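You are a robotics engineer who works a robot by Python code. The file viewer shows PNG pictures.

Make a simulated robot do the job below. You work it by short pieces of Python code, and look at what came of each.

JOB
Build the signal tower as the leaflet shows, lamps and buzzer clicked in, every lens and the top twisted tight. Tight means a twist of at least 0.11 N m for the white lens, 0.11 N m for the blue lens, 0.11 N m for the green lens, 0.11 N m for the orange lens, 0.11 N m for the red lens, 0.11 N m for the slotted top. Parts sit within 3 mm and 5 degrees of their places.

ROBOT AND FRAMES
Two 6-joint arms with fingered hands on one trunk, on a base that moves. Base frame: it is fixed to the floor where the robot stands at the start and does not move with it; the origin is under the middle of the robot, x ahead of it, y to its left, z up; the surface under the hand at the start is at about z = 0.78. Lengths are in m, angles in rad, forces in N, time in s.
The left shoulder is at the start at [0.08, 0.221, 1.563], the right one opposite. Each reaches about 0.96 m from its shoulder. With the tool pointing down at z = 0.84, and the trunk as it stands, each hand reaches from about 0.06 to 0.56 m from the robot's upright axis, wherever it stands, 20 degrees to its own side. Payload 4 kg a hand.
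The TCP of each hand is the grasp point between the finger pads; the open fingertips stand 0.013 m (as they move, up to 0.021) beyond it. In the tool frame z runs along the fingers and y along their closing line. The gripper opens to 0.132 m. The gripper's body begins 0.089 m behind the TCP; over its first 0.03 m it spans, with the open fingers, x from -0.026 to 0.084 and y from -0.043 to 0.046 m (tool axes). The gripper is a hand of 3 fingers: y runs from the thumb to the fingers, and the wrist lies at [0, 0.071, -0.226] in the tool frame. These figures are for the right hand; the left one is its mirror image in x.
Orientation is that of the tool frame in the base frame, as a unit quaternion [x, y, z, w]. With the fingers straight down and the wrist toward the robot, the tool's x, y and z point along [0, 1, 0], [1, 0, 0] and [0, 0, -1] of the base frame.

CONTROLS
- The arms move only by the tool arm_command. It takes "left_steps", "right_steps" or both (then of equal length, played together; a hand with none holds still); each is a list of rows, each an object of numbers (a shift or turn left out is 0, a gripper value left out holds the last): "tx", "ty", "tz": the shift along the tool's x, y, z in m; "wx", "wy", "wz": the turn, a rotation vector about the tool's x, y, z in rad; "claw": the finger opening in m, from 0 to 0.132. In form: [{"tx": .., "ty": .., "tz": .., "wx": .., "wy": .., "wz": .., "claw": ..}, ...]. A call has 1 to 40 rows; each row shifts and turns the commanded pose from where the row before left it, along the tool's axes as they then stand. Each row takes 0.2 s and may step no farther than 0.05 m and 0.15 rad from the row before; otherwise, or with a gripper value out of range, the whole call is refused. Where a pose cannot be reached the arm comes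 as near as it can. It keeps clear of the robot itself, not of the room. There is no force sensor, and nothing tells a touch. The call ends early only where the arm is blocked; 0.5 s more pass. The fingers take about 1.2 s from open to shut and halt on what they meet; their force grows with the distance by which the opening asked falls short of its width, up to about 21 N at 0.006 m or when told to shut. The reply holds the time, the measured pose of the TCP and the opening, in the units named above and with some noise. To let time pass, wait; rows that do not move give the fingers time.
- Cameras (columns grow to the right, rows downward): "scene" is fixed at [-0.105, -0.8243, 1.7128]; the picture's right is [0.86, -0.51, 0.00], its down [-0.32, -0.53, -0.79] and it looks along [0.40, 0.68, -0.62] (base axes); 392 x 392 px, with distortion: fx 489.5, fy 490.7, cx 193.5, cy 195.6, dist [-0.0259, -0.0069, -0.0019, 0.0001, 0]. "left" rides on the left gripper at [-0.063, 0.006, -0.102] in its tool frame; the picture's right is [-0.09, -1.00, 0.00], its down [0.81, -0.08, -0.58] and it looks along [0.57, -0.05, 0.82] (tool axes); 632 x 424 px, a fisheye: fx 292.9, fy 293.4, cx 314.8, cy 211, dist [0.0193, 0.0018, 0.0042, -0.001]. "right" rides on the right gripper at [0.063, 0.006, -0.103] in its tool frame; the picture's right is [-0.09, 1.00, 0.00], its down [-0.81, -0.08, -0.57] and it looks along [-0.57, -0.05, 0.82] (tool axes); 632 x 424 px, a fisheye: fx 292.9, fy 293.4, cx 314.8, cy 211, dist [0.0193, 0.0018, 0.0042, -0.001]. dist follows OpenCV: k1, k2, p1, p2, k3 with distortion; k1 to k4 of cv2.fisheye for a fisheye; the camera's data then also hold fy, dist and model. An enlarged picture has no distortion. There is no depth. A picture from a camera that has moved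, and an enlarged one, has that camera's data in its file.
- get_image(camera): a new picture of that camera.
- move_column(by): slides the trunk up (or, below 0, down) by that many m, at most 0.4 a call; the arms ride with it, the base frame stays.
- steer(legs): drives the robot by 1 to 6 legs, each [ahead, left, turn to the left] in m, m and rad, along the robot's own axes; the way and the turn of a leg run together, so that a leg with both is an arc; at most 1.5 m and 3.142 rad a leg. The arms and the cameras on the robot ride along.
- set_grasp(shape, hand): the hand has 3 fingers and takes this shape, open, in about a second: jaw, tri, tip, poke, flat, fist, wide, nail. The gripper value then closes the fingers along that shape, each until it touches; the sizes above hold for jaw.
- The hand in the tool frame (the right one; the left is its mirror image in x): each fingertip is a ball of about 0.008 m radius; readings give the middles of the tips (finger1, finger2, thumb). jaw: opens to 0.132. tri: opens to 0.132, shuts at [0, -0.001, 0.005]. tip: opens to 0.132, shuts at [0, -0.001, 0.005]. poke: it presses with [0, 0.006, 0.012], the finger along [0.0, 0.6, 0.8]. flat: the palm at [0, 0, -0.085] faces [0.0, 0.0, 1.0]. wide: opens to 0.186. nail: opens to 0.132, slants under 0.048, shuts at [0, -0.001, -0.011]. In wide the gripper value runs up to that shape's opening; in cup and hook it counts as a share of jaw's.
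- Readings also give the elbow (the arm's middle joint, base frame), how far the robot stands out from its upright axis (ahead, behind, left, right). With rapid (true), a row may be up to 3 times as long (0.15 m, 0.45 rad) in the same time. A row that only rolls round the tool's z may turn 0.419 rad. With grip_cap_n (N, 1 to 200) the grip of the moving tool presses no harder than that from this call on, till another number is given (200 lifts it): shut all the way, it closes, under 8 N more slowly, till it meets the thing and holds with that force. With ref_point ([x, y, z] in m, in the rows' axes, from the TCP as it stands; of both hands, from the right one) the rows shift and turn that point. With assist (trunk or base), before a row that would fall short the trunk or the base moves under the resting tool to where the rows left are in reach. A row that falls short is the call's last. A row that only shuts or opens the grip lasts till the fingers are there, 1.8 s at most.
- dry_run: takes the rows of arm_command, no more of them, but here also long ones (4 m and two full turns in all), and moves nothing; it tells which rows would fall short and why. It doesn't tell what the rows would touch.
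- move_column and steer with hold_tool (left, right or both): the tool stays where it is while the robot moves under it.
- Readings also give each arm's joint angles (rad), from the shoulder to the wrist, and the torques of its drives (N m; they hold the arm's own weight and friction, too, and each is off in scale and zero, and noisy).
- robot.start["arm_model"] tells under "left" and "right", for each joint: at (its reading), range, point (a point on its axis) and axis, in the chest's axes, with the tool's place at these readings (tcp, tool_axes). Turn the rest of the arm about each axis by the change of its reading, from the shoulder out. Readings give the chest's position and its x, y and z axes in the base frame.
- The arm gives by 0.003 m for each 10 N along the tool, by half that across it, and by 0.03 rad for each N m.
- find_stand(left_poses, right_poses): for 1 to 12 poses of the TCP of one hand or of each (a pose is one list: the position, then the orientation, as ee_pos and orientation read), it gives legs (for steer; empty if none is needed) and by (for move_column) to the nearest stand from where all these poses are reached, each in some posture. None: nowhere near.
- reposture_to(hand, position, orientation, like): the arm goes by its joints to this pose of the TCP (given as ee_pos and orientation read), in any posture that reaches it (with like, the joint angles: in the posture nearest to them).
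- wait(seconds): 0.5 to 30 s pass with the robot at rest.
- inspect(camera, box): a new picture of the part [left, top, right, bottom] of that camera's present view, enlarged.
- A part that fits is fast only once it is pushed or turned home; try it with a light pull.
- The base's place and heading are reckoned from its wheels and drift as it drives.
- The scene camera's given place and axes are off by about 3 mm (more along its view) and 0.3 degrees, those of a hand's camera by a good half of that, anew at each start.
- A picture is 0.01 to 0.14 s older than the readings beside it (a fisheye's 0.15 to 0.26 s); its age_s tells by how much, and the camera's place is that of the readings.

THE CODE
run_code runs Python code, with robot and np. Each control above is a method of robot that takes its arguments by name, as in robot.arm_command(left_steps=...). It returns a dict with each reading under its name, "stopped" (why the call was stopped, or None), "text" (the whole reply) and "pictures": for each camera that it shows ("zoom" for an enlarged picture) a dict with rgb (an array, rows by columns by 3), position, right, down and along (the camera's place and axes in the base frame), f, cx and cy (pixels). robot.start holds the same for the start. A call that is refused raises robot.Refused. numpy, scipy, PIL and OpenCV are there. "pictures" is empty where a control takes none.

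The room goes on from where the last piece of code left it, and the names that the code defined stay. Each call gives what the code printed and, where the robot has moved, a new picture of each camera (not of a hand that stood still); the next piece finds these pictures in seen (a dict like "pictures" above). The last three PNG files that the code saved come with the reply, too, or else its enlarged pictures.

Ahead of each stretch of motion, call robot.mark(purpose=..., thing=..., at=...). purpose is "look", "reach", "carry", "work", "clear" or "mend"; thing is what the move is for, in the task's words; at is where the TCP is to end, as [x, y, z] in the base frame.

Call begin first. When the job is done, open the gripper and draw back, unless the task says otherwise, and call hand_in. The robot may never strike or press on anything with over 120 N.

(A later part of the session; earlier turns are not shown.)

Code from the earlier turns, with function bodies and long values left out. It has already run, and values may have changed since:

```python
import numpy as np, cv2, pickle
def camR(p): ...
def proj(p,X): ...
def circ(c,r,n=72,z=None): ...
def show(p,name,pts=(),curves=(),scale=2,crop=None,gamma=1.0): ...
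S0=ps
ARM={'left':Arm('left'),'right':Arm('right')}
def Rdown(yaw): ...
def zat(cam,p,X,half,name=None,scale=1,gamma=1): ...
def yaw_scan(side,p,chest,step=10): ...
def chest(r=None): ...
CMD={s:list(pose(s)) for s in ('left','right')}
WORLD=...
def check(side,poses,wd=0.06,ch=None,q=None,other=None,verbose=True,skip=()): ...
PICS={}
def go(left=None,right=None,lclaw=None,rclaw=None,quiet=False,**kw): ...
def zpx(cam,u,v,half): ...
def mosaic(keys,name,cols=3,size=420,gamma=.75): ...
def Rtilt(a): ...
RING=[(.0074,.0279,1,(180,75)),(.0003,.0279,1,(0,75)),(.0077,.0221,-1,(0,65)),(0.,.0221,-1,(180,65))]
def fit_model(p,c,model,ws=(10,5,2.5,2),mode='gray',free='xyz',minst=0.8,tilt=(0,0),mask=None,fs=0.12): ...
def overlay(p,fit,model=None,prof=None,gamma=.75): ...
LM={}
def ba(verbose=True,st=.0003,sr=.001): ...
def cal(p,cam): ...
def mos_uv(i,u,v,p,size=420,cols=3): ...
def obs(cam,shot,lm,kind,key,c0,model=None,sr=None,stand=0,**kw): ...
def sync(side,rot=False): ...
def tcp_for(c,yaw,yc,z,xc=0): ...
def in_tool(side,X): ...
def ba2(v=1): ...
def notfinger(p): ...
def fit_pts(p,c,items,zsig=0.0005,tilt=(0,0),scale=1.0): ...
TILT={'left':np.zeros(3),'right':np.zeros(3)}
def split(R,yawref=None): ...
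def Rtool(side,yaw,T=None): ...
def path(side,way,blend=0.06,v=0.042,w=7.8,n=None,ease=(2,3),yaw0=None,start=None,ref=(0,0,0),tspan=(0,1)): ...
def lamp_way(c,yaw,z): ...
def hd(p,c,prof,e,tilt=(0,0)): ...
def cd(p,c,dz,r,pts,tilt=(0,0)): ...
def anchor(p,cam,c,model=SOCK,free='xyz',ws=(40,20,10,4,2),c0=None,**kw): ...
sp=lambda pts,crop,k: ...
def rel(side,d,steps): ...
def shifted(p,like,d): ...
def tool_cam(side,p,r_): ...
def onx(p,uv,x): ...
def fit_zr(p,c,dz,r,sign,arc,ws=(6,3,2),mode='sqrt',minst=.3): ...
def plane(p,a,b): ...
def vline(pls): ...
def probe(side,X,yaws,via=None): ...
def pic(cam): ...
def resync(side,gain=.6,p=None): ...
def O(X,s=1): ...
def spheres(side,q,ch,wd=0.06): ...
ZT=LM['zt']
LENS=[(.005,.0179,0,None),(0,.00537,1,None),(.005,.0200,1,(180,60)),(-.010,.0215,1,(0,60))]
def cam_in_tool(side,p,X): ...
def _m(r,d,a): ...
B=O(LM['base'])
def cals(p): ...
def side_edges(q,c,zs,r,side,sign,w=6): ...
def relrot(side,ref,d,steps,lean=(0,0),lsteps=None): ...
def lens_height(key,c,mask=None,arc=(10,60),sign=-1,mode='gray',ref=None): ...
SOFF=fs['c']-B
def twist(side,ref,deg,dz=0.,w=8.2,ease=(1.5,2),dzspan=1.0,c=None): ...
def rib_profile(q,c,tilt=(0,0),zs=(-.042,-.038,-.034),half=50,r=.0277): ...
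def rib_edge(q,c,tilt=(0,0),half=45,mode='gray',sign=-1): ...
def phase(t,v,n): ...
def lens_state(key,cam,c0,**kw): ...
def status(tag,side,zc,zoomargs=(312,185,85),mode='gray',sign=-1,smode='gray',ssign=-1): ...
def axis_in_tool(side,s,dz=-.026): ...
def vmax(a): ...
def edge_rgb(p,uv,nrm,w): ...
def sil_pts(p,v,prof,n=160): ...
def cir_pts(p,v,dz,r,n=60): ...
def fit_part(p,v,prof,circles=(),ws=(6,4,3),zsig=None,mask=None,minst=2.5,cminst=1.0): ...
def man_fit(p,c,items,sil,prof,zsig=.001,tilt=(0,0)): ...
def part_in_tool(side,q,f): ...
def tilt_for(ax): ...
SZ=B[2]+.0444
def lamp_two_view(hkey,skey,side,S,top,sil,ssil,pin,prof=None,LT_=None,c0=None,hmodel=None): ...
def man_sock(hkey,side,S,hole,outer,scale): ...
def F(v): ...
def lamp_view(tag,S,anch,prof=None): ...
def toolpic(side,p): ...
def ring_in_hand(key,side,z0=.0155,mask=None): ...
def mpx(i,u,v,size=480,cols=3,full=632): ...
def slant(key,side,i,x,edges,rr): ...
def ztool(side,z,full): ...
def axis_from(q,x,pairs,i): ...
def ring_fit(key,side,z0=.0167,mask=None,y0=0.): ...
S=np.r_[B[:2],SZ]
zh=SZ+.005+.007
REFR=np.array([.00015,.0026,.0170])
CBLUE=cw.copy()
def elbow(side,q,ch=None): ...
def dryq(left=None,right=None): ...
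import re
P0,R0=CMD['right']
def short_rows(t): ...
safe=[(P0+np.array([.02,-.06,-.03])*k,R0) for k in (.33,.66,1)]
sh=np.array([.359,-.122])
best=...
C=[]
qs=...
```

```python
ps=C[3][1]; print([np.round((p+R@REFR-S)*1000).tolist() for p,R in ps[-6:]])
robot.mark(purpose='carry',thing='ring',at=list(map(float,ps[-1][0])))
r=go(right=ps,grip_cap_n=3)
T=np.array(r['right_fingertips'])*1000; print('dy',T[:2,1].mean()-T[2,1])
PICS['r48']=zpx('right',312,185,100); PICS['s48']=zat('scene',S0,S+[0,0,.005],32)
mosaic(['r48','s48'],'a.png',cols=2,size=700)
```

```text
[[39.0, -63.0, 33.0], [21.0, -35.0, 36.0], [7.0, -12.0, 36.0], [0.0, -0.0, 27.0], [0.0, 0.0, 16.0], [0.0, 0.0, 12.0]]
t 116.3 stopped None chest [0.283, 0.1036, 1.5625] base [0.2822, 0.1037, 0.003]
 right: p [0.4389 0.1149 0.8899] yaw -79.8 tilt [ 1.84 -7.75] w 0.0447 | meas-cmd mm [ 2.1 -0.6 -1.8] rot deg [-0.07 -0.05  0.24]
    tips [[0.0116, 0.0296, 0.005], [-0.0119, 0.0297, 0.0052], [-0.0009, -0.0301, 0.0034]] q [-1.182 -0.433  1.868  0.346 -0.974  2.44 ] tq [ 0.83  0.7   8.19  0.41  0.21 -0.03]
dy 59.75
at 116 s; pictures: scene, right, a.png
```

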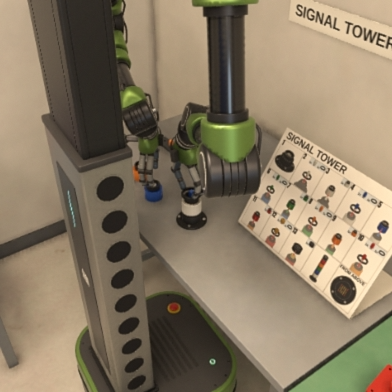

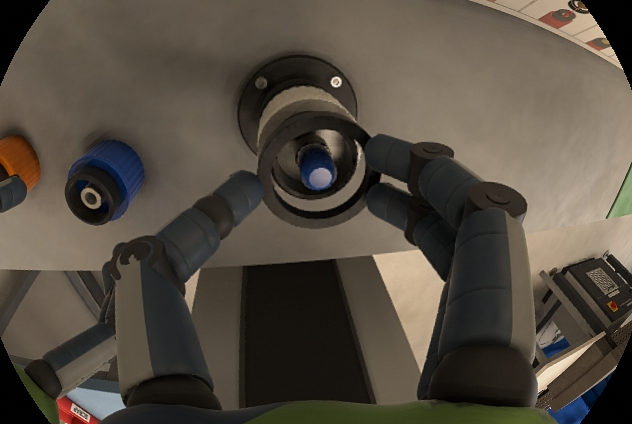

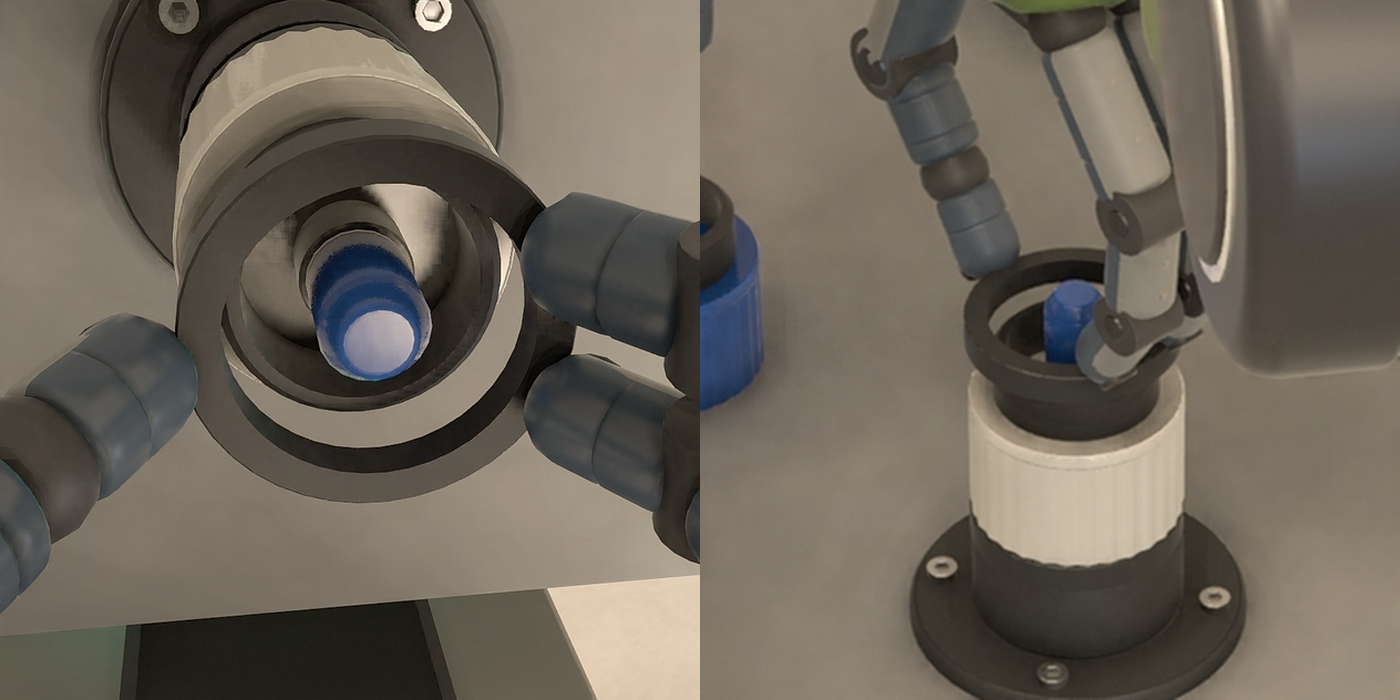

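```python
RING4=[(.0074,.0279,0,(180,55)),(.0003,.0279,1,(0,75)),(.0077,.0221,-1,(0,65)),(0.0005,.0221,-1,(180,65))]
def transfer(qa,fa,qb):
    A=camR(qb)@camR(qa).T; c=qb['position']+A@(fa['c']-qa['position']); ax=A@(Rtilt(fa['tilt'])@[0,0,1.]); return dict(c=c,tilt=ax[:2].copy(),E=[])
q7=cal(PICS['r47'],'right'); R7=camR(q7)@camR(toolpic('right',q7)).T
f7=fit_model(q7,q7['position']+R7@(REFR-toolpic('right',q7)['position']),RING4,free='xyzab',tilt=(R7@[0,.133,-1])[:2],ws=(10,6,4,3,2),minst=.5)
print(part_in_tool('right',q7,f7),f7['q'],[len(e) for e in f7['E']])
q8=cal(PICS['r48'],'right'); fr=transfer(q7,f7,q8); print('ring',((fr['c']-S)*1000).round(1),np.degrees(fr['tilt']).round(1))
NECK=[(.021,.0056,-1,None),(.004,.0212,1,(180,60)),(-.0105,.0275,0,(0,45))]
fn=fit_model(q8,S+[-.001,0,0],NECK,free='xyz',ws=(14,8,5,3,2),minst=1.)
print('neck',((fn['c']-S)*1000).round(1),fn['q'],[len(e) for e in fn['E']],fn['inl'])
print('ring-neck',((fr['c']-fn['c'])*1000).round(2))
o1=overlay(q8,fn,NECK+[(.005,.0179)]); o2=overlay(q8,fr,RING)
s8=cals(PICS['s48']); s8['position']=s8['position']-SOFF
g=fit_model(s8,S,[(-.0105,.0275,0,(0,80)),(-.010,.0215,1,(0,70))],free='xy',ws=(6,4,2),minst=1.); print('scene neck',((g['c']-S)*1000).round(2),g['inl'])
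o3=overlay(s8,dict(c=g['c']+fr['c']-fn['c'],tilt=fr['tilt'],E=g['E']),[(0,.0279),(.0074,.0279),(.0074,.0221)])
mosaic([o1,o2,o3],'a.png',cols=3,size=632)
```

```text
(array([0.    , 0.0026, 0.0174]), array([ 0.0083,  0.1326, -0.9911])) 0.06589271712478112 [71, 74, 80, 80]
ring [-1.1 -0.9  8.6] [-0.1  0.3]
neck [ 0.2 -0.1 -2.6] 0.03872714712802386 [33, 80, 80] 1.0
ring-neck [-1.22 -0.79 11.22]
scene neck [ 1.12 -0.35  0.  ] 0.5161290322580645
at 116 s; pictures: a.png
```

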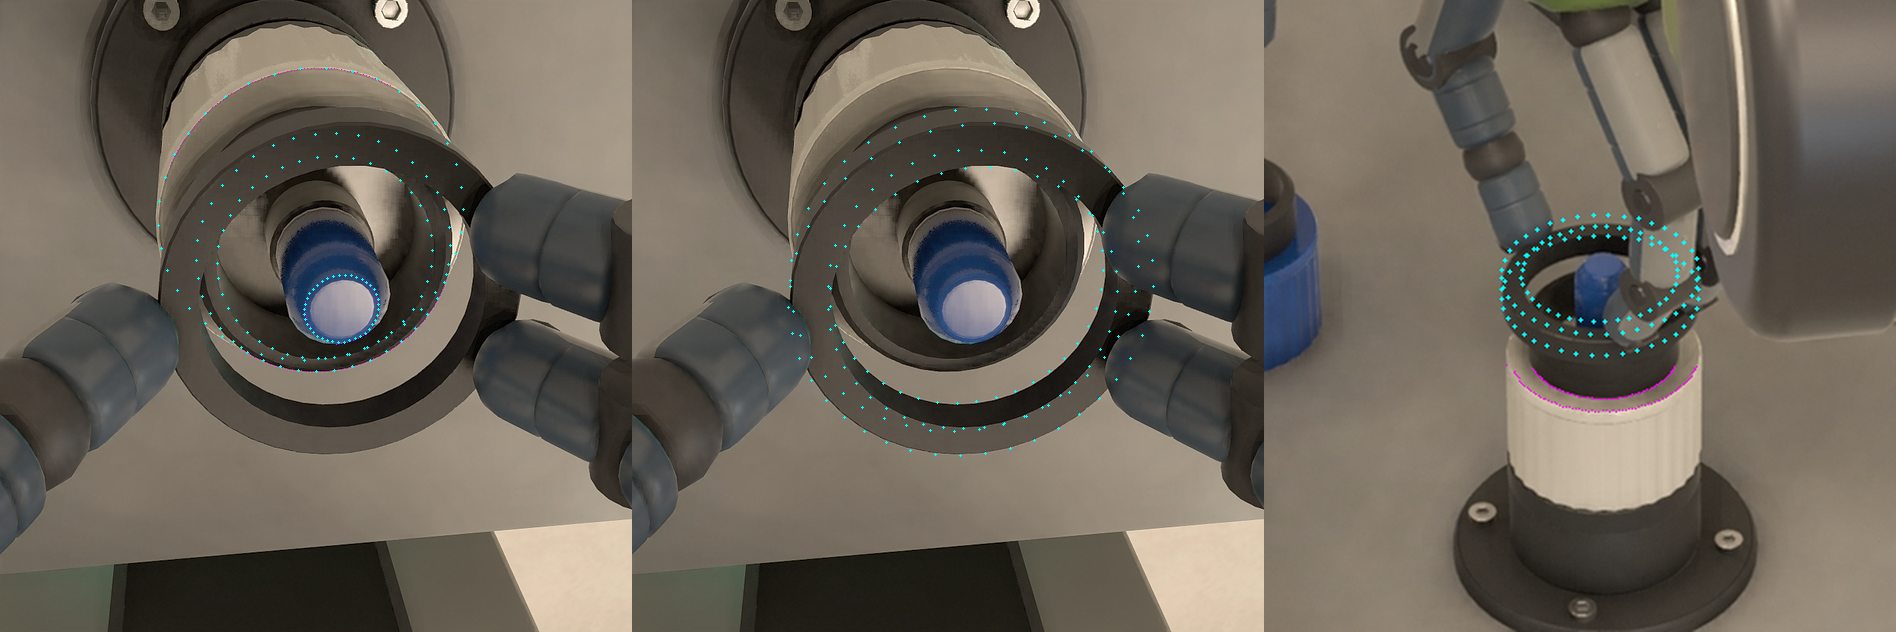

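```python
NK=[(.004,.0212,1,(180,60)),(-.0105,.0275,0,(0,45))]
def scene_fix(key,Sx,model=None):
    s=cals(PICS[key]); s['position']=s['position']-SOFF; return s
g=fit_model(s8,S,[(-.0105,.0275,0,(0,80))],free='xz',ws=(6,4,2),minst=1.); print(((g['c']-S)*1000).round(2),g['inl'])
g2=fit_model(s8,S,[(-.010,.0215,1,(0,70))],free='xz',ws=(6,4,2),minst=1.); print(((g2['c']-S)*1000).round(2),g2['inl'])
g3=fit_model(s8,S,[(-.046,.0275,-1,(10,60))],free='xz',ws=(6,4,2),minst=1.); print(((g3['c']-S)*1000).round(2),g3['inl'])
h=fit_model(s8,S+[-.001,0,.009],[(.0074,.0279,1,(180,25)),(.0074,.0279,1,(-115,20)),(0.0003,.0279,1,(-60,25)),(0.0003,.0221,-1,(-135,20))],free='xz',ws=(6,4,2),minst=.7); print('ring',((h['c']-S)*1000).round(2),h['inl'],[len(e) for e in h['E']])
u,v=proj(s8,S)[0]; crop=(int(u-125),int(v-135),int(u+125),int(v+115))
show(s8,'a.png',curves=[circ(h['c']+[0,0,.0074],.0279,60),circ(h['c']+[0,0,.0003],.0279,60),circ(g2['c']+[0,0,-.01],.0215,40),circ(g2['c']+[0,0,.021],.0056,16),circ(g2['c']+[0,0,-.01],.0275,50)],crop=crop,scale=4,gamma=.6)
```

```text
[1.38 0.   0.34] 0.9864864864864865
[ 1.33  0.   -0.39] 1.0
[ 1.41  0.   -0.76] 0.9
ring [0.39 0.   7.38] 0.68 [73, 80, 67, 80]
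at 116 s; pictures: a.png
```

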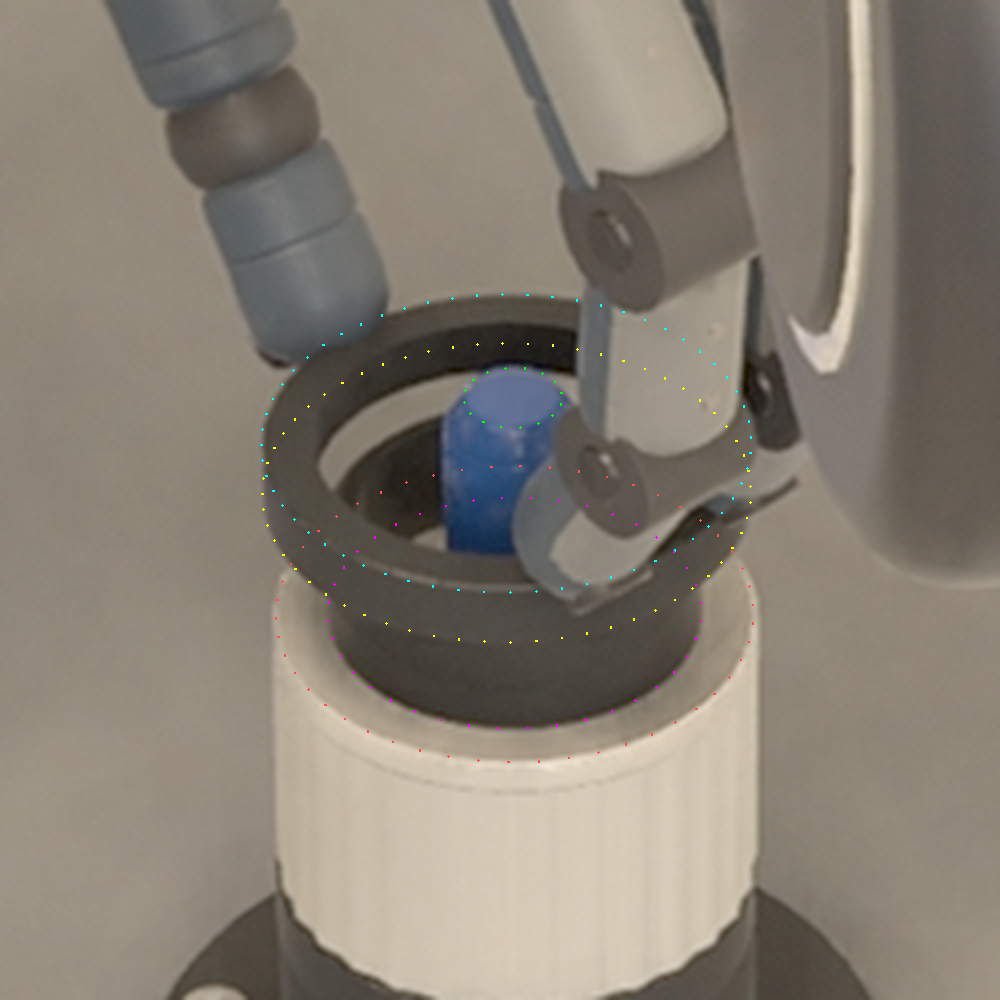

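```python
def two_view(dh,qh,ds,qs,X,wh=1.):
    A=np.zeros((3,3)); b=np.zeros(3); L=[]
    for d,q,w in ((dh,qh,wh),(ds,qs,1.)):
        a=X-q['position']; a/=np.linalg.norm(a); M=np.eye(3)-np.outer(a,a); A+=w*M; b+=w*M@d; L.append((M,d))
    x=np.linalg.solve(A,b); print('two-view mm',(x*1000).round(2),'miss',[round(np.linalg.norm(M@(x-d))*1000,2) for M,d in L]); return x
d=two_view(fr['c']-fn['c'],q8,h['c']-g2['c'],s8,S+[0,0,.008])
dz=-(d[2]+.010-.003)
steps=[(.6,.6,.02),(1,1,.08),(1,1,.2),(1,1,.38),(1,1,.6),(1,1,.84),(1,1,1)]
ps=rel('right',[-d[0],-d[1],dz],steps); check('right',ps,wd=.05); ok,t=dryq(right=ps); print(ok,t,dz)
if ok:
    robot.mark(purpose='carry',thing='ring',at=list(map(float,ps[-1][0])))
    r=go(right=ps,grip_cap_n=3)
    T=np.array(r['right_fingertips'])*1000; print('dy',T[:2,1].mean()-T[2,1])
    PICS['r49']=zpx('right',312,185,100); PICS['s49']=zat('scene',S0,S+[0,0,.005],32)
    mosaic(['r49','s49'],'a.png',cols=2,size=700)
```

```text
two-view mm [-1.99 -1.33  9.15] miss [np.float64(0.24), np.float64(0.24)]
right: n=7 ikerr 0.0000 margin 0.565 (6, 0) maxdq 0.01 qend [-1.17 -0.41  1.81  0.36 -0.95  2.42] {'arm': (0.037, 'palm', 0), 'tower': (-0.008, 'finger', 3)}
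True every row is in reach -0.016149316247595597
t 118.1 stopped None chest [0.2827, 0.1037, 1.5625] base [0.2822, 0.1037, 0.003]
 right: p [0.4395 0.116  0.874 ] yaw -79.8 tilt [ 1.83 -7.64] w 0.0443 | meas-cmd mm [ 0.7 -0.8 -1.6] rot deg [ 0.04 -0.04  0.24]
    tips [[0.0117, 0.0268, 0.0052], [-0.0122, 0.0309, 0.0045], [-0.0009, -0.0301, 0.0034]] q [-1.173 -0.417  1.81   0.361 -0.937  2.412] tq [ 0.7   0.65  8.29  0.22  0.41 -0.28]
dy 58.95
at 118 s; pictures: scene, right, a.png
```

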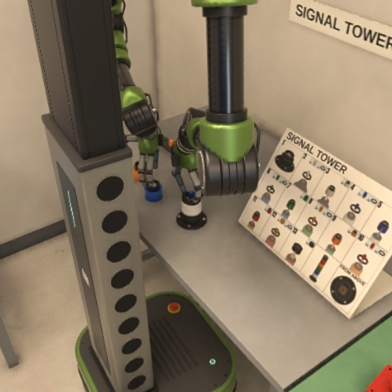

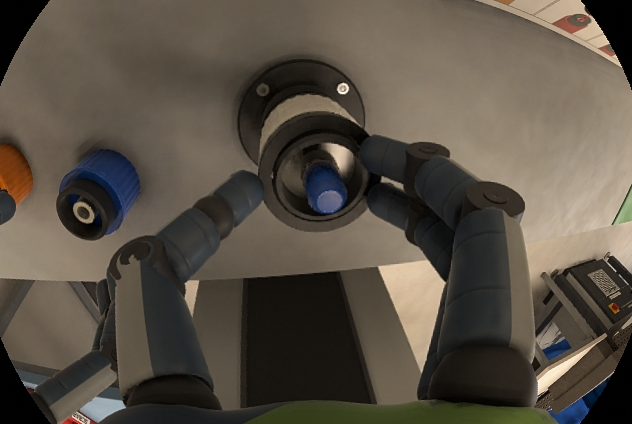

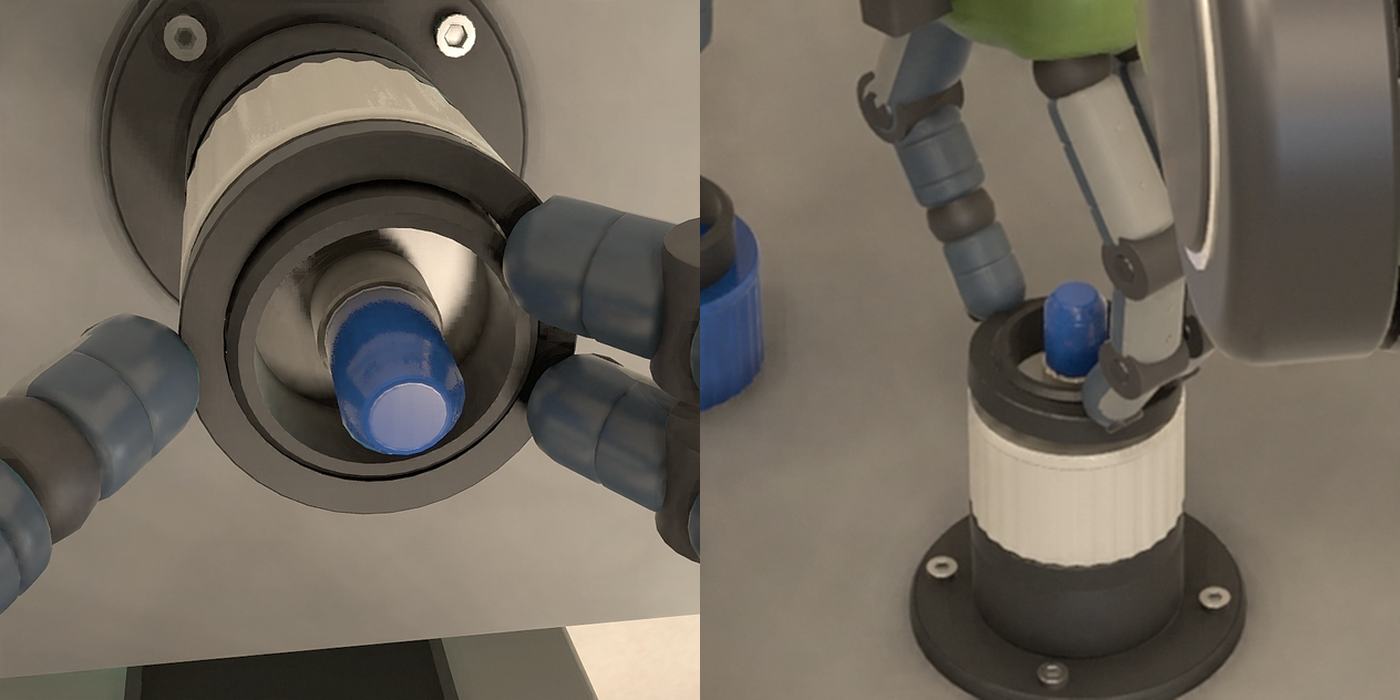

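```python
r4=O(LM['r4']); print(r4)
for z in (.794,.84,.95):
    az,s,out=yaw_scan('right',[r4[0],r4[1],z],chest()[0]); print(z,round(az),s)
for z in (.88,.93,.97,1.02,1.06,1.1):
    for side in ('right','left'):
        az,s,out=yaw_scan(side,[B[0],B[1],z],chest()[0]); print(side,z,round(az),s)
print(' '*14+''.join('|' if k%90==0 else ' ' for k in range(-180,181,10)))
```

```text
[0.6455 0.1563 0.7791]
0.794 44 .###################################.
0.84 44 .###################################.
0.95 44 .###########.............###########.
right 0.88 71 .#############.........#############.
left 0.88 -69 .#############.........#############.
right 0.93 71 .###########.............###########.
left 0.93 -69 .###########.............###########.
right 0.97 71 .##########...............##########.
left 0.97 -69 .##########...............##########.
right 1.02 71 .#########.................#########.
left 1.02 -69 .#########.................#########.
right 1.06 71 .########...................########.
left 1.06 -69 .########...................########.
right 1.1 71 .#######.....................#######.
left 1.1 -69 ...#####.....................#####...
              |        |        |        |        |
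at 118 s; pictures: none, as the robot has not moved
```

```python
P,R=CMD['right']
hold=[(P,R)]*2
TILT['right']=np.radians([-.7,0,0]); YR4=-118
pr=hold+path('right',[(P[0],P[1],SZ+.021+.045,-80),(.56,.135,SZ+.021+.04,-100),tcp_for(r4,YR4,.001,.835)],blend=[.02,.06],ease=(2,4),tspan=(.15,.8))
n=len(pr); PL,RL=CMD['left']
pl_=[(PL,RL)]*(n-8)+path('left',[tcp_for(CBLUE,-132,.0012,ZT+.027,.0002)],n=8)
ql=check('left',pl_,wd=.07,skip=('blue',)); qr=check('right',pr,wd=.066,other=ql); print(dryq(left=pl_,right=pr))
print([np.round((p-S)*1000).tolist() for p,R in pr[:9]])
# later twist of the left with the right parked there
tw=[(np.r_[B[:2],.888],Rdown(y)) for y in range(-128,-240,-10)]
check('left',tw,wd=.056,other=[qr[-1]],skip=('tower','blue'),q=ql[-1]); print(elbow('right',qr[-1]))
```

```text
left: n=12 ikerr 0.0000 margin 0.167 (1, 0) maxdq 0.04 qend [-1.67 -0.58  1.65 -0.39 -1.66 -0.54] {'arm': (0.015, 'wrist', 11), 'orange': (0.04, 'finger', 9)}
right: n=12 ikerr 0.0000 margin 0.449 (6, 11) maxdq 0.13 qend [-0.71 -0.06  1.37  0.37 -0.7   2.55] {'leaf': (0.042, 'wrist', 11), 'arm': (0.025, 'palm', 3), 'tower': (-0.0, 'finger', 1)}
(True, 'every row is in reach')
[[1.0, 6.0, 12.0], [1.0, 6.0, 12.0], [1.0, 6.0, 23.0], [2.0, 6.0, 54.0], [37.0, 12.0, 65.0], [78.0, 18.0, 63.0], [118.0, 24.0, 53.0], [151.0, 32.0, 31.0], [176.0, 38.0, 5.0]]
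left: n=12 ikerr 0.0000 margin 0.071 (5, 0) maxdq 0.32 qend [-1.31 -0.57  1.91 -0.3  -0.69 -2.67] {'arm': (0.005, 'wrist', 0)}
[ 0.3699 -0.1107  1.1859]
at 118 s; pictures: scene
```

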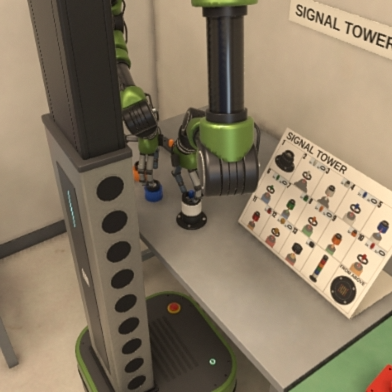

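```python
def seed(side,p,yaw,ch=None):
    ch=ch or chest(); a=ARM[side]; pc=np.array(p)-ch[0]; sh=a.P[0]; az=np.degrees(np.arctan2(pc[1]-sh[1],pc[0]-sh[0]))
    rel_=(yaw-az+180)%360-180; q=np.array([np.radians(az)*(1 if side=='left' else -1),0.6,0.9,0,-1.9,0])
    for k in np.linspace(0,rel_,12): q,e=a.ik(pc,Rdown(az+k),q,clip=False)
    return q,rel_
G=O(LM['green']); print(G)
WORLD['cyl'].pop('lb',None)
for side in ('right','left'):
    for yaw in range(-30,181,15):
        p=np.r_[G[:2],ZT+.027]; q,rl=seed(side,p,yaw)
        print(yaw,round(rl),end=' '); check(side,[(p,Rdown(yaw))],wd=.07,q=q,skip=('green',),other=[np.array([1.5,.5,1,0,-1.5,0])])
```

```text
[0.8209 0.089  0.825 ]
-30 -54 right: n=1 ikerr 0.0467 margin 0.265 (3, 0) maxdq 0.00 qend [-0.33  0.66  0.3   0.48 -1.46  0.66] {'leaf': (0.04, 'palm', 0), 'wall': (0.048, 'wrist', 0)}
-15 -39 right: n=1 ikerr 0.0544 margin 0.265 (3, 0) maxdq 0.00 qend [-0.35  0.67  0.3   0.35 -1.55  0.49] {'leaf': (0.034, 'palm', 0), 'wall': (0.046, 'wrist', 0)}
0 -24 right: n=1 ikerr 0.0598 margin 0.265 (3, 0) maxdq 0.00 qend [-0.38  0.67  0.3   0.22 -1.61  0.31] {'leaf': (0.021, 'finger', 0), 'wall': (0.047, 'wrist', 0)}
15 -9 right: n=1 ikerr 0.0626 margin 0.265 (3, 0) maxdq 0.00 qend [-0.41  0.68  0.3   0.09 -1.65  0.12] {'leaf': (0.008, 'finger', 0), 'wall': (0.05, 'wrist', 0)}
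30 6 right: n=1 ikerr 0.0630 margin 0.265 (3, 0) maxdq 0.00 qend [-0.44  0.68  0.3  -0.05 -1.65 -0.07] {'leaf': (0.002, 'finger', 0), 'wall': (0.056, 'wrist', 0)}
45 21 right: n=1 ikerr 0.0607 margin 0.265 (3, 0) maxdq 0.00 qend [-0.47  0.68  0.3  -0.19 -1.62 -0.26] {'leaf': (0.009, 'finger', 0)}
60 36 right: n=1 ikerr 0.0559 margin 0.265 (3, 0) maxdq 0.00 qend [-0.5   0.67  0.3  -0.32 -1.57 -0.44] {'leaf': (0.021, 'finger', 0)}
75 51 right: n=1 ikerr 0.0488 margin 0.265 (3, 0) maxdq 0.00 qend [-0.53  0.66  0.3  -0.45 -1.49 -0.62] {'leaf': (0.036, 'finger', 0)}
90 66 right: n=1 ikerr 0.0396 margin 0.265 (3, 0) maxdq 0.00 qend [-0.55  0.65  0.3  -0.57 -1.38 -0.79] {'leaf': (0.027, 'cam', 0)}
105 81 right: n=1 ikerr 0.0287 margin 0.265 (3, 0) maxdq 0.00 qend [-0.56  0.63  0.3  -0.68 -1.25 -0.95] {'leaf': (0.017, 'cam', 0)}
120 96 right: n=1 ikerr 0.0168 margin 0.265 (3, 0) maxdq 0.00 qend [-0.57  0.61  0.3  -0.79 -1.1  -1.1 ] {'leaf': (0.017, 'cam', 0)}
135 111 right: n=1 ikerr 0.0003 margin 0.177 (3, 0) maxdq 0.06 qend [-0.56  0.64  0.21 -0.91 -0.91 -1.19] {'leaf': (0.029, 'cam', 0)}
150 126 right: n=1 ikerr 0.0000 margin 0.531 (3, 0) maxdq 0.01 qend [-0.55  0.45  0.57 -0.85 -0.85 -1.54] {'leaf': (0.013, 'fore', 0)}
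165 141 right: n=1 ikerr 0.0000 margin 0.660 (3, 0) maxdq 0.01 qend [-0.53  0.37  0.7  -0.78 -0.7  -1.84] {'leaf': (-0.0, 'fore', 0)}
180 156 right: n=1 ikerr 0.0000 margin 0.737 (3, 0) maxdq 0.01 qend [-0.49  0.33  0.77 -0.62 -0.55 -2.21] {'leaf': (-0.014, 'fore', 0)}
-30 -3 left: n=1 ikerr 0.0690 margin 0.265 (3, 0) maxdq 0.00 qend [-0.47  0.69  0.3  -0.03 -1.66 -0.04] {'leaf': (0.016, 'cam', 0)}
-15 12 left: n=1 ikerr 0.0682 margin 0.265 (3, 0) maxdq 0.00 qend [-0.44  0.69  0.3   0.11 -1.65  0.15] {'leaf': (0.031, 'cam', 0), 'wall': (0.054, 'wrist', 0)}
0 27 left: n=1 ikerr 0.0650 margin 0.265 (3, 0) maxdq 0.00 qend [-0.41  0.68  0.3   0.24 -1.61  0.34] {'leaf': (0.049, 'cam', 0), 'wall': (0.048, 'wrist', 0)}
15 42 left: n=1 ikerr 0.0592 margin 0.265 (3, 0) maxdq 0.00 qend [-0.38  0.67  0.3   0.38 -1.54  0.52] {'leaf': (0.046, 'finger', 0), 'wall': (0.045, 'wrist', 0)}
30 57 left: n=1 ikerr 0.0512 margin 0.265 (3, 0) maxdq 0.00 qend [-0.36  0.66  0.3   0.5  -1.45  0.7 ] {'leaf': (0.034, 'finger', 0), 'wall': (0.045, 'wrist', 0)}
45 72 left: n=1 ikerr 0.0412 margin 0.265 (3, 0) maxdq 0.00 qend [-0.34  0.65  0.3   0.62 -1.33  0.86] {'leaf': (0.032, 'finger', 0), 'wall': (0.047, 'wrist', 0)}
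60 87 left: n=1 ikerr 0.0299 margin 0.265 (3, 0) maxdq 0.00 qend [-0.33  0.63  0.3   0.72 -1.19  1.02] {'leaf': (0.042, 'finger', 0), 'wall': (0.052, 'wrist', 0)}
75 102 left: n=1 ikerr 0.0178 margin 0.265 (3, 0) maxdq 0.00 qend [-0.33  0.62  0.3   0.82 -1.04  1.17] {'leaf': (0.057, 'finger', 0), 'wall': (0.055, 'cam', 0)}
90 117 left: n=1 ikerr 0.0012 margin 0.177 (3, 0) maxdq 0.00 qend [-0.34  0.64  0.21  0.95 -0.84  1.25] {'wall': (0.046, 'cam', 0)}
105 132 left: n=1 ikerr 0.0000 margin 0.504 (3, 0) maxdq 0.01 qend [-0.35  0.47  0.54  0.87 -0.76  1.62] {'wall': (0.047, 'cam', 0)}
120 147 left: n=1 ikerr 0.0000 margin 0.630 (3, 0) maxdq 0.01 qend [-0.38  0.39  0.67  0.76 -0.62  1.95] {'wall': (0.055, 'cam', 0)}
135 162 left: n=1 ikerr 0.0000 margin -0.345 (3, 0) maxdq 0.02 qend [-0.42  0.85 -0.31  2.05 -0.26  0.79] {}
150 177 left: n=1 ikerr 0.0000 margin 0.010 (6, 0) maxdq 0.01 qend [-0.46  0.33  0.76  0.11 -0.4   2.99] {'leaf': (0.044, 'wrist', 0)}
165 -168 left: n=1 ikerr 0.0000 margin 0.382 (6, 0) maxdq 0.01 qend [-0.5   0.34  0.75 -0.37 -0.43 -2.62] {'leaf': (0.026, 'wrist', 0)}
180 -153 left: n=1 ikerr 0.0000 margin 0.665 (3, 0) maxdq 0.01 qend [-0.54  0.37  0.7  -0.67 -0.55 -2.11] {'leaf': (0.01, 'wrist', 0)}
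at 118 s; pictures: none, as the robot has not moved
```

```python
SC=np.array(S0['position'])
def view_clear(side,q,zs=(.86,.95,1.02,1.08)):
    Sp=spheres(side,q,chest()); out=[]
    for z in zs:
        X=np.r_[B[:2],z]; a=(X-SC)/np.linalg.norm(X-SC)
        out.append(round(min(np.linalg.norm(np.cross(P-SC,a))-r for nm,P,r in Sp),3))
    return out
P,R=CMD['right']
for pk in [(.74,-.08,1.10,-100),(.80,-.10,1.10,-100),(.84,-.10,1.08,-90),(.85,-.105,1.05,-85)]:
    pr=hold+path('right',[(P[0]+.003,P[1],SZ+.021+.055,-80),(.58,.04,1.11,-95),(.70,-.03,1.11,-100),pk],blend=[.025,.08,.06],ease=(2,4),tspan=(.1,.6))
    qr=check('right',pr,wd=.066); print('  elbow',elbow('right',qr[-1]).round(3),'view',view_clear('right',qr[-1]),dryq(right=pr)[0])
    check('left',tw,wd=.056,other=[qr[-1]],skip=('tower','blue'),q=ql[-1])
```

```text
right: n=17 ikerr 0.0000 margin 0.102 (5, 16) maxdq 0.14 qend [ 0.07  0.04  2.04  0.73 -1.91  1.99] {'leaf': (0.044, 'finger', 16), 'arm': (0.027, 'palm', 3), 'tower': (-0.0, 'finger', 2)}
  elbow [ 0.413 -0.124  1.19 ] view [np.float64(0.083), np.float64(0.045), np.float64(0.025), np.float64(0.022)] True
left: n=12 ikerr 0.0000 margin 0.071 (5, 0) maxdq 0.32 qend [-1.31 -0.57  1.91 -0.3  -0.69 -2.67] {}
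right: n=19 ikerr 0.0000 margin 0.111 (5, 17) maxdq 0.13 qend [ 0.1   0.2   1.85  0.73 -1.9   1.93] {'leaf': (0.05, 'finger', 14), 'arm': (0.028, 'palm', 3), 'tower': (-0.0, 'finger', 2)}
  elbow [ 0.469 -0.132  1.203] view [np.float64(0.135), np.float64(0.101), np.float64(0.082), np.float64(0.068)] True
left: n=12 ikerr 0.0000 margin 0.071 (5, 0) maxdq 0.32 qend [-1.31 -0.57  1.91 -0.3  -0.69 -2.67] {}
right: n=19 ikerr 0.0000 margin 0.089 (5, 16) maxdq 0.14 qend [ 0.09  0.31  1.63  0.73 -1.92  1.74] {'leaf': (0.046, 'finger', 13), 'wall': (0.039, 'cam', 18), 'arm': (0.027, 'palm', 3), 'tower': (-0.0, 'finger', 1)}
  elbow [ 0.509 -0.135  1.218] view [np.float64(0.177), np.float64(0.144), np.float64(0.123), np.float64(0.103)] True
left: n=12 ikerr 0.0000 margin 0.071 (5, 0) maxdq 0.32 qend [-1.31 -0.57  1.91 -0.3  -0.69 -2.67] {}
right: n=20 ikerr 0.0000 margin 0.100 (5, 16) maxdq 0.15 qend [ 0.1   0.34  1.5   0.71 -1.9   1.6 ] {'leaf': (0.04, 'finger', 14), 'wall': (0.029, 'cam', 19), 'arm': (0.028, 'palm', 3), 'tower': (-0.0, 'finger', 2)}
  elbow [ 0.518 -0.137  1.222] view [np.float64(0.187), np.float64(0.154), np.float64(0.132), np.float64(0.111)] True
left: n=12 ikerr 0.0000 margin 0.071 (5, 0) maxdq 0.32 qend [-1.31 -0.57  1.91 -0.3  -0.69 -2.67] {}
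at 118 s; pictures: scene
```

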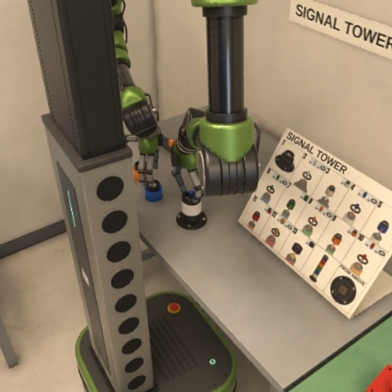

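```python
pr=hold+path('right',[(P[0]+.003,P[1],SZ+.021+.055,-80),(.58,.04,1.115,-95),(.70,-.03,1.115,-100),(.80,-.10,1.10,-100)],blend=[.025,.08,.06],ease=(2,4),tspan=(.1,.6))
n=len(pr); pl_=[(PL,RL)]*(n-9)+path('left',[tcp_for(CBLUE,-132,.0012,ZT+.027,.0002)],n=9)
ok,t=dryq(left=pl_,right=pr); print(ok,t)
if ok:
    robot.mark(purpose='clear',thing='ring',at=list(map(float,pr[-1][0])))
    r=go(left=pl_,right=pr,rclaw=[.066]*n)
    PICS['s50']=zat('scene',S0,S+[0,0,.005],32); PICS['l50']=zpx('left',312,200,110)
    q=cal(PICS['l50'],'left'); f=fit_model(q,CBLUE,LENS,free='xyz',ws=(25,12,5,2.5),mode='sqrt',minst=.25)
    print('blue',f['c'],round(f['inl'],2),f['n'],'in tool',(cam_in_tool('left',q,f['c'])*1000).round(1))
    mosaic([overlay(q,f,LENS),'s50'],'a.png',cols=2,size=700)
```

```text
True every row is in reach
t 124.1 stopped None chest [0.2845, 0.1025, 1.5642] base [0.2822, 0.1037, 0.003]
 left: p [0.3983 0.2632 0.8057] yaw -131.6 tilt [ 0.11 -0.04] w 0.0695 | meas-cmd mm [ 1.9 -1.6  0.1] rot deg [-0.04 -0.11  0.42]
    tips [[-0.0118, 0.042, 0.005], [0.0122, 0.0423, 0.0049], [0.0003, -0.044, 0.004]] q [-1.684 -0.571  1.646 -0.382 -1.67  -0.531] tq [ 1.23 -5.25  6.55 -0.35 -0.42  0.11]
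 right: p [ 0.8004 -0.1003  1.101 ] yaw -100.1 tilt [ 0.29 -0.6 ] w 0.0657 | meas-cmd mm [ 0.4 -0.3  1. ] rot deg [ 0.09 -0.41 -0.1 ]
    tips [[0.0121, 0.0405, 0.0041], [-0.0124, 0.0412, 0.0054], [0.0007, -0.042, 0.0045]] q [ 0.112  0.183  1.871  0.731 -1.897  1.93 ] tq [-0.19 10.71  7.91  0.62  0.04 -0.02]
blue [0.3965 0.2645 0.8256] 1.0 294 in tool [ -2.9   1.5 -19.7]
at 124 s; pictures: scene, right, left, a.png
```

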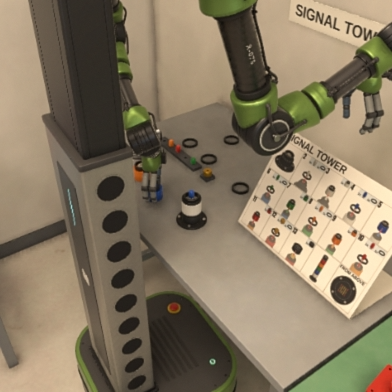

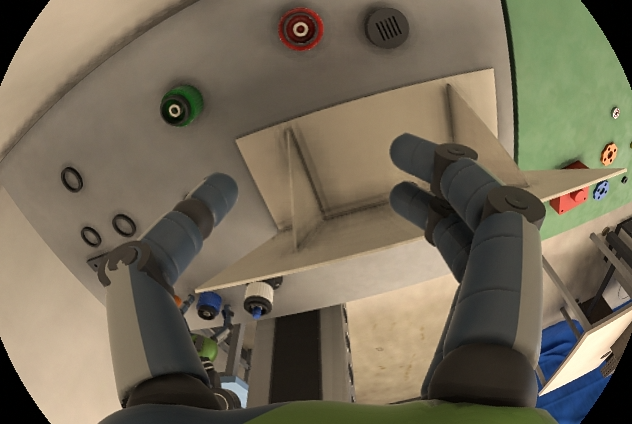

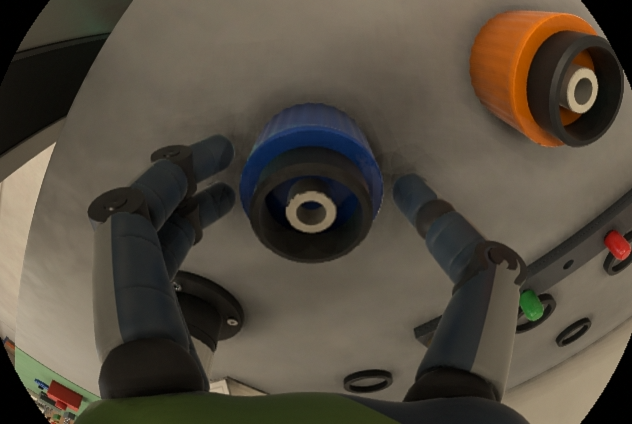

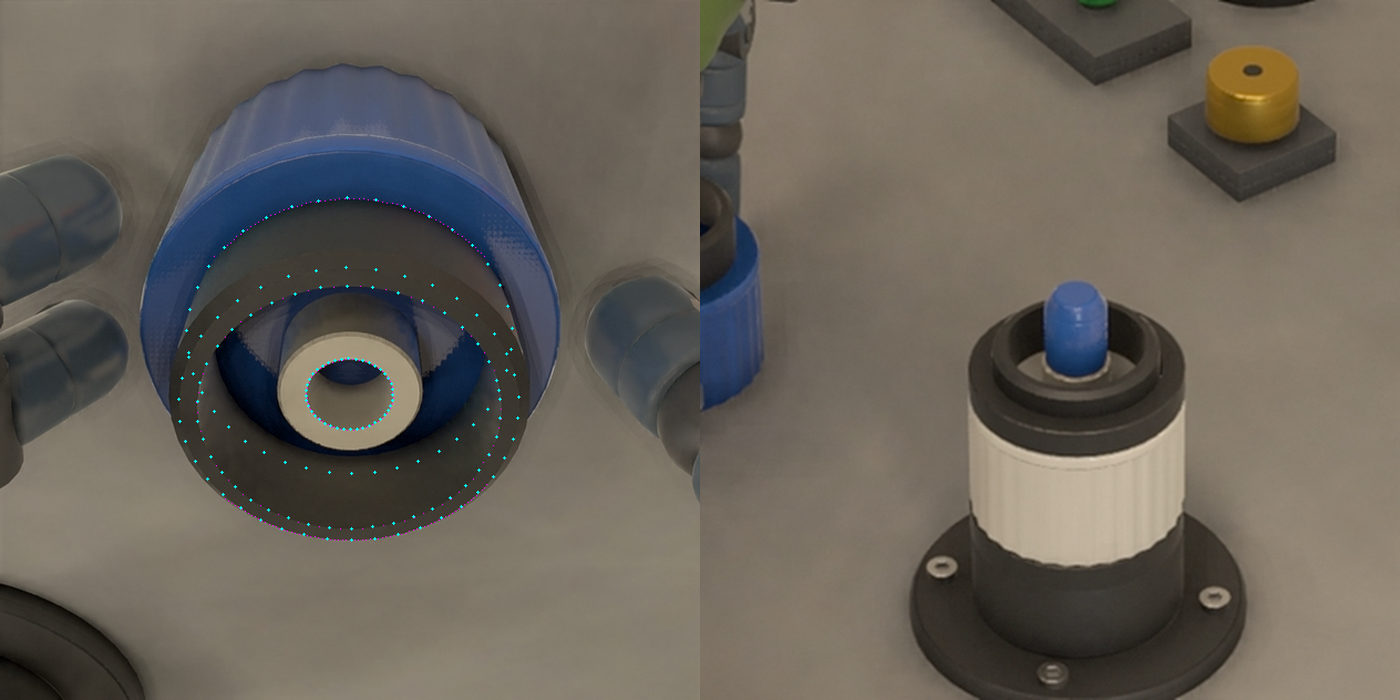

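```python
P,R=CMD['left']; d=R@np.array([-.0031,0,0])
ps=rel('left',d,[.6,1,1])
robot.mark(purpose='reach',thing='blue lens',at=list(map(float,ps[-1][0])))
r=go(left=ps,lclaw=[.066,.062,0.],grip_cap_n=8)
T=np.array(r['left_fingertips'])*1000; print('dy',T[:2,1].mean()-T[2,1])
PICS['l51']=zpx('left',312,200,110)
q=cal(PICS['l51'],'left'); f=fit_model(q,CBLUE,LENS,free='xyzab',ws=(25,12,5,2.5),mode='sqrt',minst=.25)
a,ax=part_in_tool('left',q,f); print(f['c'],round(f['inl'],2),f['n'],'in tool',(a*1000).round(1),np.degrees(ax[:2]).round(1))
REFL=a-ax*.046; print(REFL)
mosaic([overlay(q,f,LENS)],'a.png',cols=1,size=632)
```

```text
t 125.9 stopped None chest [0.2845, 0.1026, 1.5642] base [0.2822, 0.1037, 0.003]
 left: p [0.3965 0.2681 0.8045] yaw -131.6 tilt [ 0.11 -0.04] w 0.0493 | meas-cmd mm [ 2.4  1.2 -1.1] rot deg [-0.04 -0.11  0.42]
    tips [[-0.0118, 0.0324, 0.0048], [0.012, 0.0338, 0.0054], [0.0002, -0.0321, 0.0038]] q [-1.709 -0.574  1.644 -0.368 -1.674 -0.51 ] tq [ 0.79 -5.43  6.63 -0.4  -0.47  0.1 ]
dy 65.19999999999999
[0.3953 0.264  0.8262] 0.99 300 in tool [  0.7   2.3 -20.7] [0.3 0.4]
[0.0004 0.0021 0.0253]
at 126 s; pictures: scene, left, a.png
```

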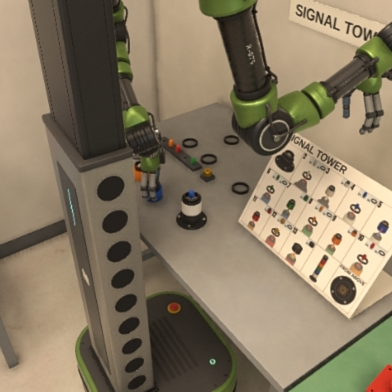

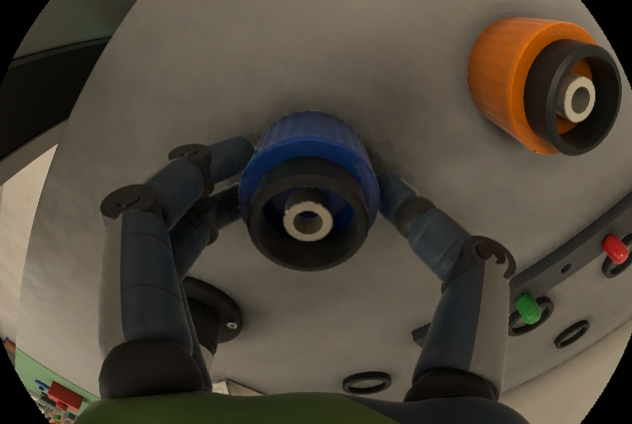

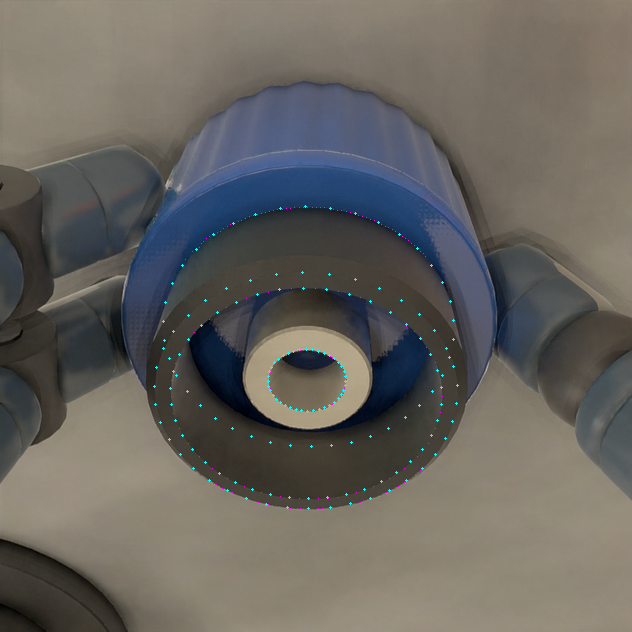

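```python
P,R=CMD['left']; c0=P+R@REFL; TILT['left']=np.radians([-.3,.2,0])
S=np.r_[B[:2],SZ]
for yw in (-140,-146,-152):
    way=[(c0[0]+.002,c0[1]-.004,ZT+.05,-134),(.412,.205,SZ+.038,yw),(S[0],S[1],SZ+.038,yw),(S[0],S[1],SZ+.010,-133)]
    ps=path('left',way,blend=[.03,.05,.012],ref=REFL,ease=(2,5),v=.04)
    qs=check('left',ps,wd=.056,skip=('blue',)); ok,t=dryq(left=ps); print(ok,t[:150])
    if ok and min(ARM['left'].margin(q).min() for q in qs)>.03: break
print([np.round((p+R@REFL-S)*1000).tolist() for p,R in ps])
```

```text
left: n=11 ikerr 0.0000 margin 0.087 (5, 7) maxdq 0.12 qend [-1.45 -0.31  1.78 -0.54 -1.91 -0.93] {'orange': (0.042, 'finger', 0), 'tower': (0.003, 'finger', 10)}
True every row is in reach
[[-45.0, 154.0, -74.0], [-43.0, 150.0, -48.0], [-39.0, 136.0, -17.0], [-32.0, 115.0, 10.0], [-24.0, 87.0, 30.0], [-15.0, 54.0, 38.0], [-7.0, 24.0, 38.0], [-0.0, 1.0, 35.0], [0.0, 0.0, 21.0], [0.0, 0.0, 13.0], [0.0, 0.0, 10.0]]
at 126 s; pictures: scene
```

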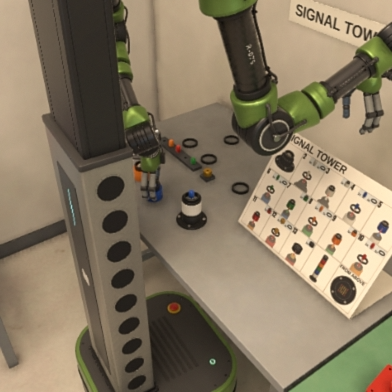

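```python
robot.mark(purpose='carry',thing='blue lens',at=list(map(float,ps[-1][0])))
r=go(left=ps,grip_cap_n=8)
PICS['h52']=zpx('left',312,185,95); PICS['s52']=zat('scene',S0,S+[0,0,.015],32)
PICS['r52f']=pic('right'); PICS['r52']=zat('right',PICS['r52f'],S+[0,0,.015],36)
mosaic(['h52','s52','r52'],'a.png',cols=3,size=632)
```

```text
t 128.6 stopped None chest [0.2839, 0.1021, 1.563] base [0.2822, 0.1037, 0.003]
 left: p [0.442  0.1116 0.8973] yaw -132.9 tilt [-0.02 -0.36] w 0.0489 | meas-cmd mm [ 3.  -1.1 -1.2] rot deg [-0.01 -0.04  0.08]
    tips [[-0.0118, 0.0324, 0.0048], [0.0111, 0.033, 0.005], [0.0002, -0.0321, 0.0038]] q [-1.449 -0.3    1.777 -0.545 -1.916 -0.937] tq [ 1.4   2.72  9.07 -0.49 -0.17  0.11]
at 129 s; pictures: scene, left, a.png
```

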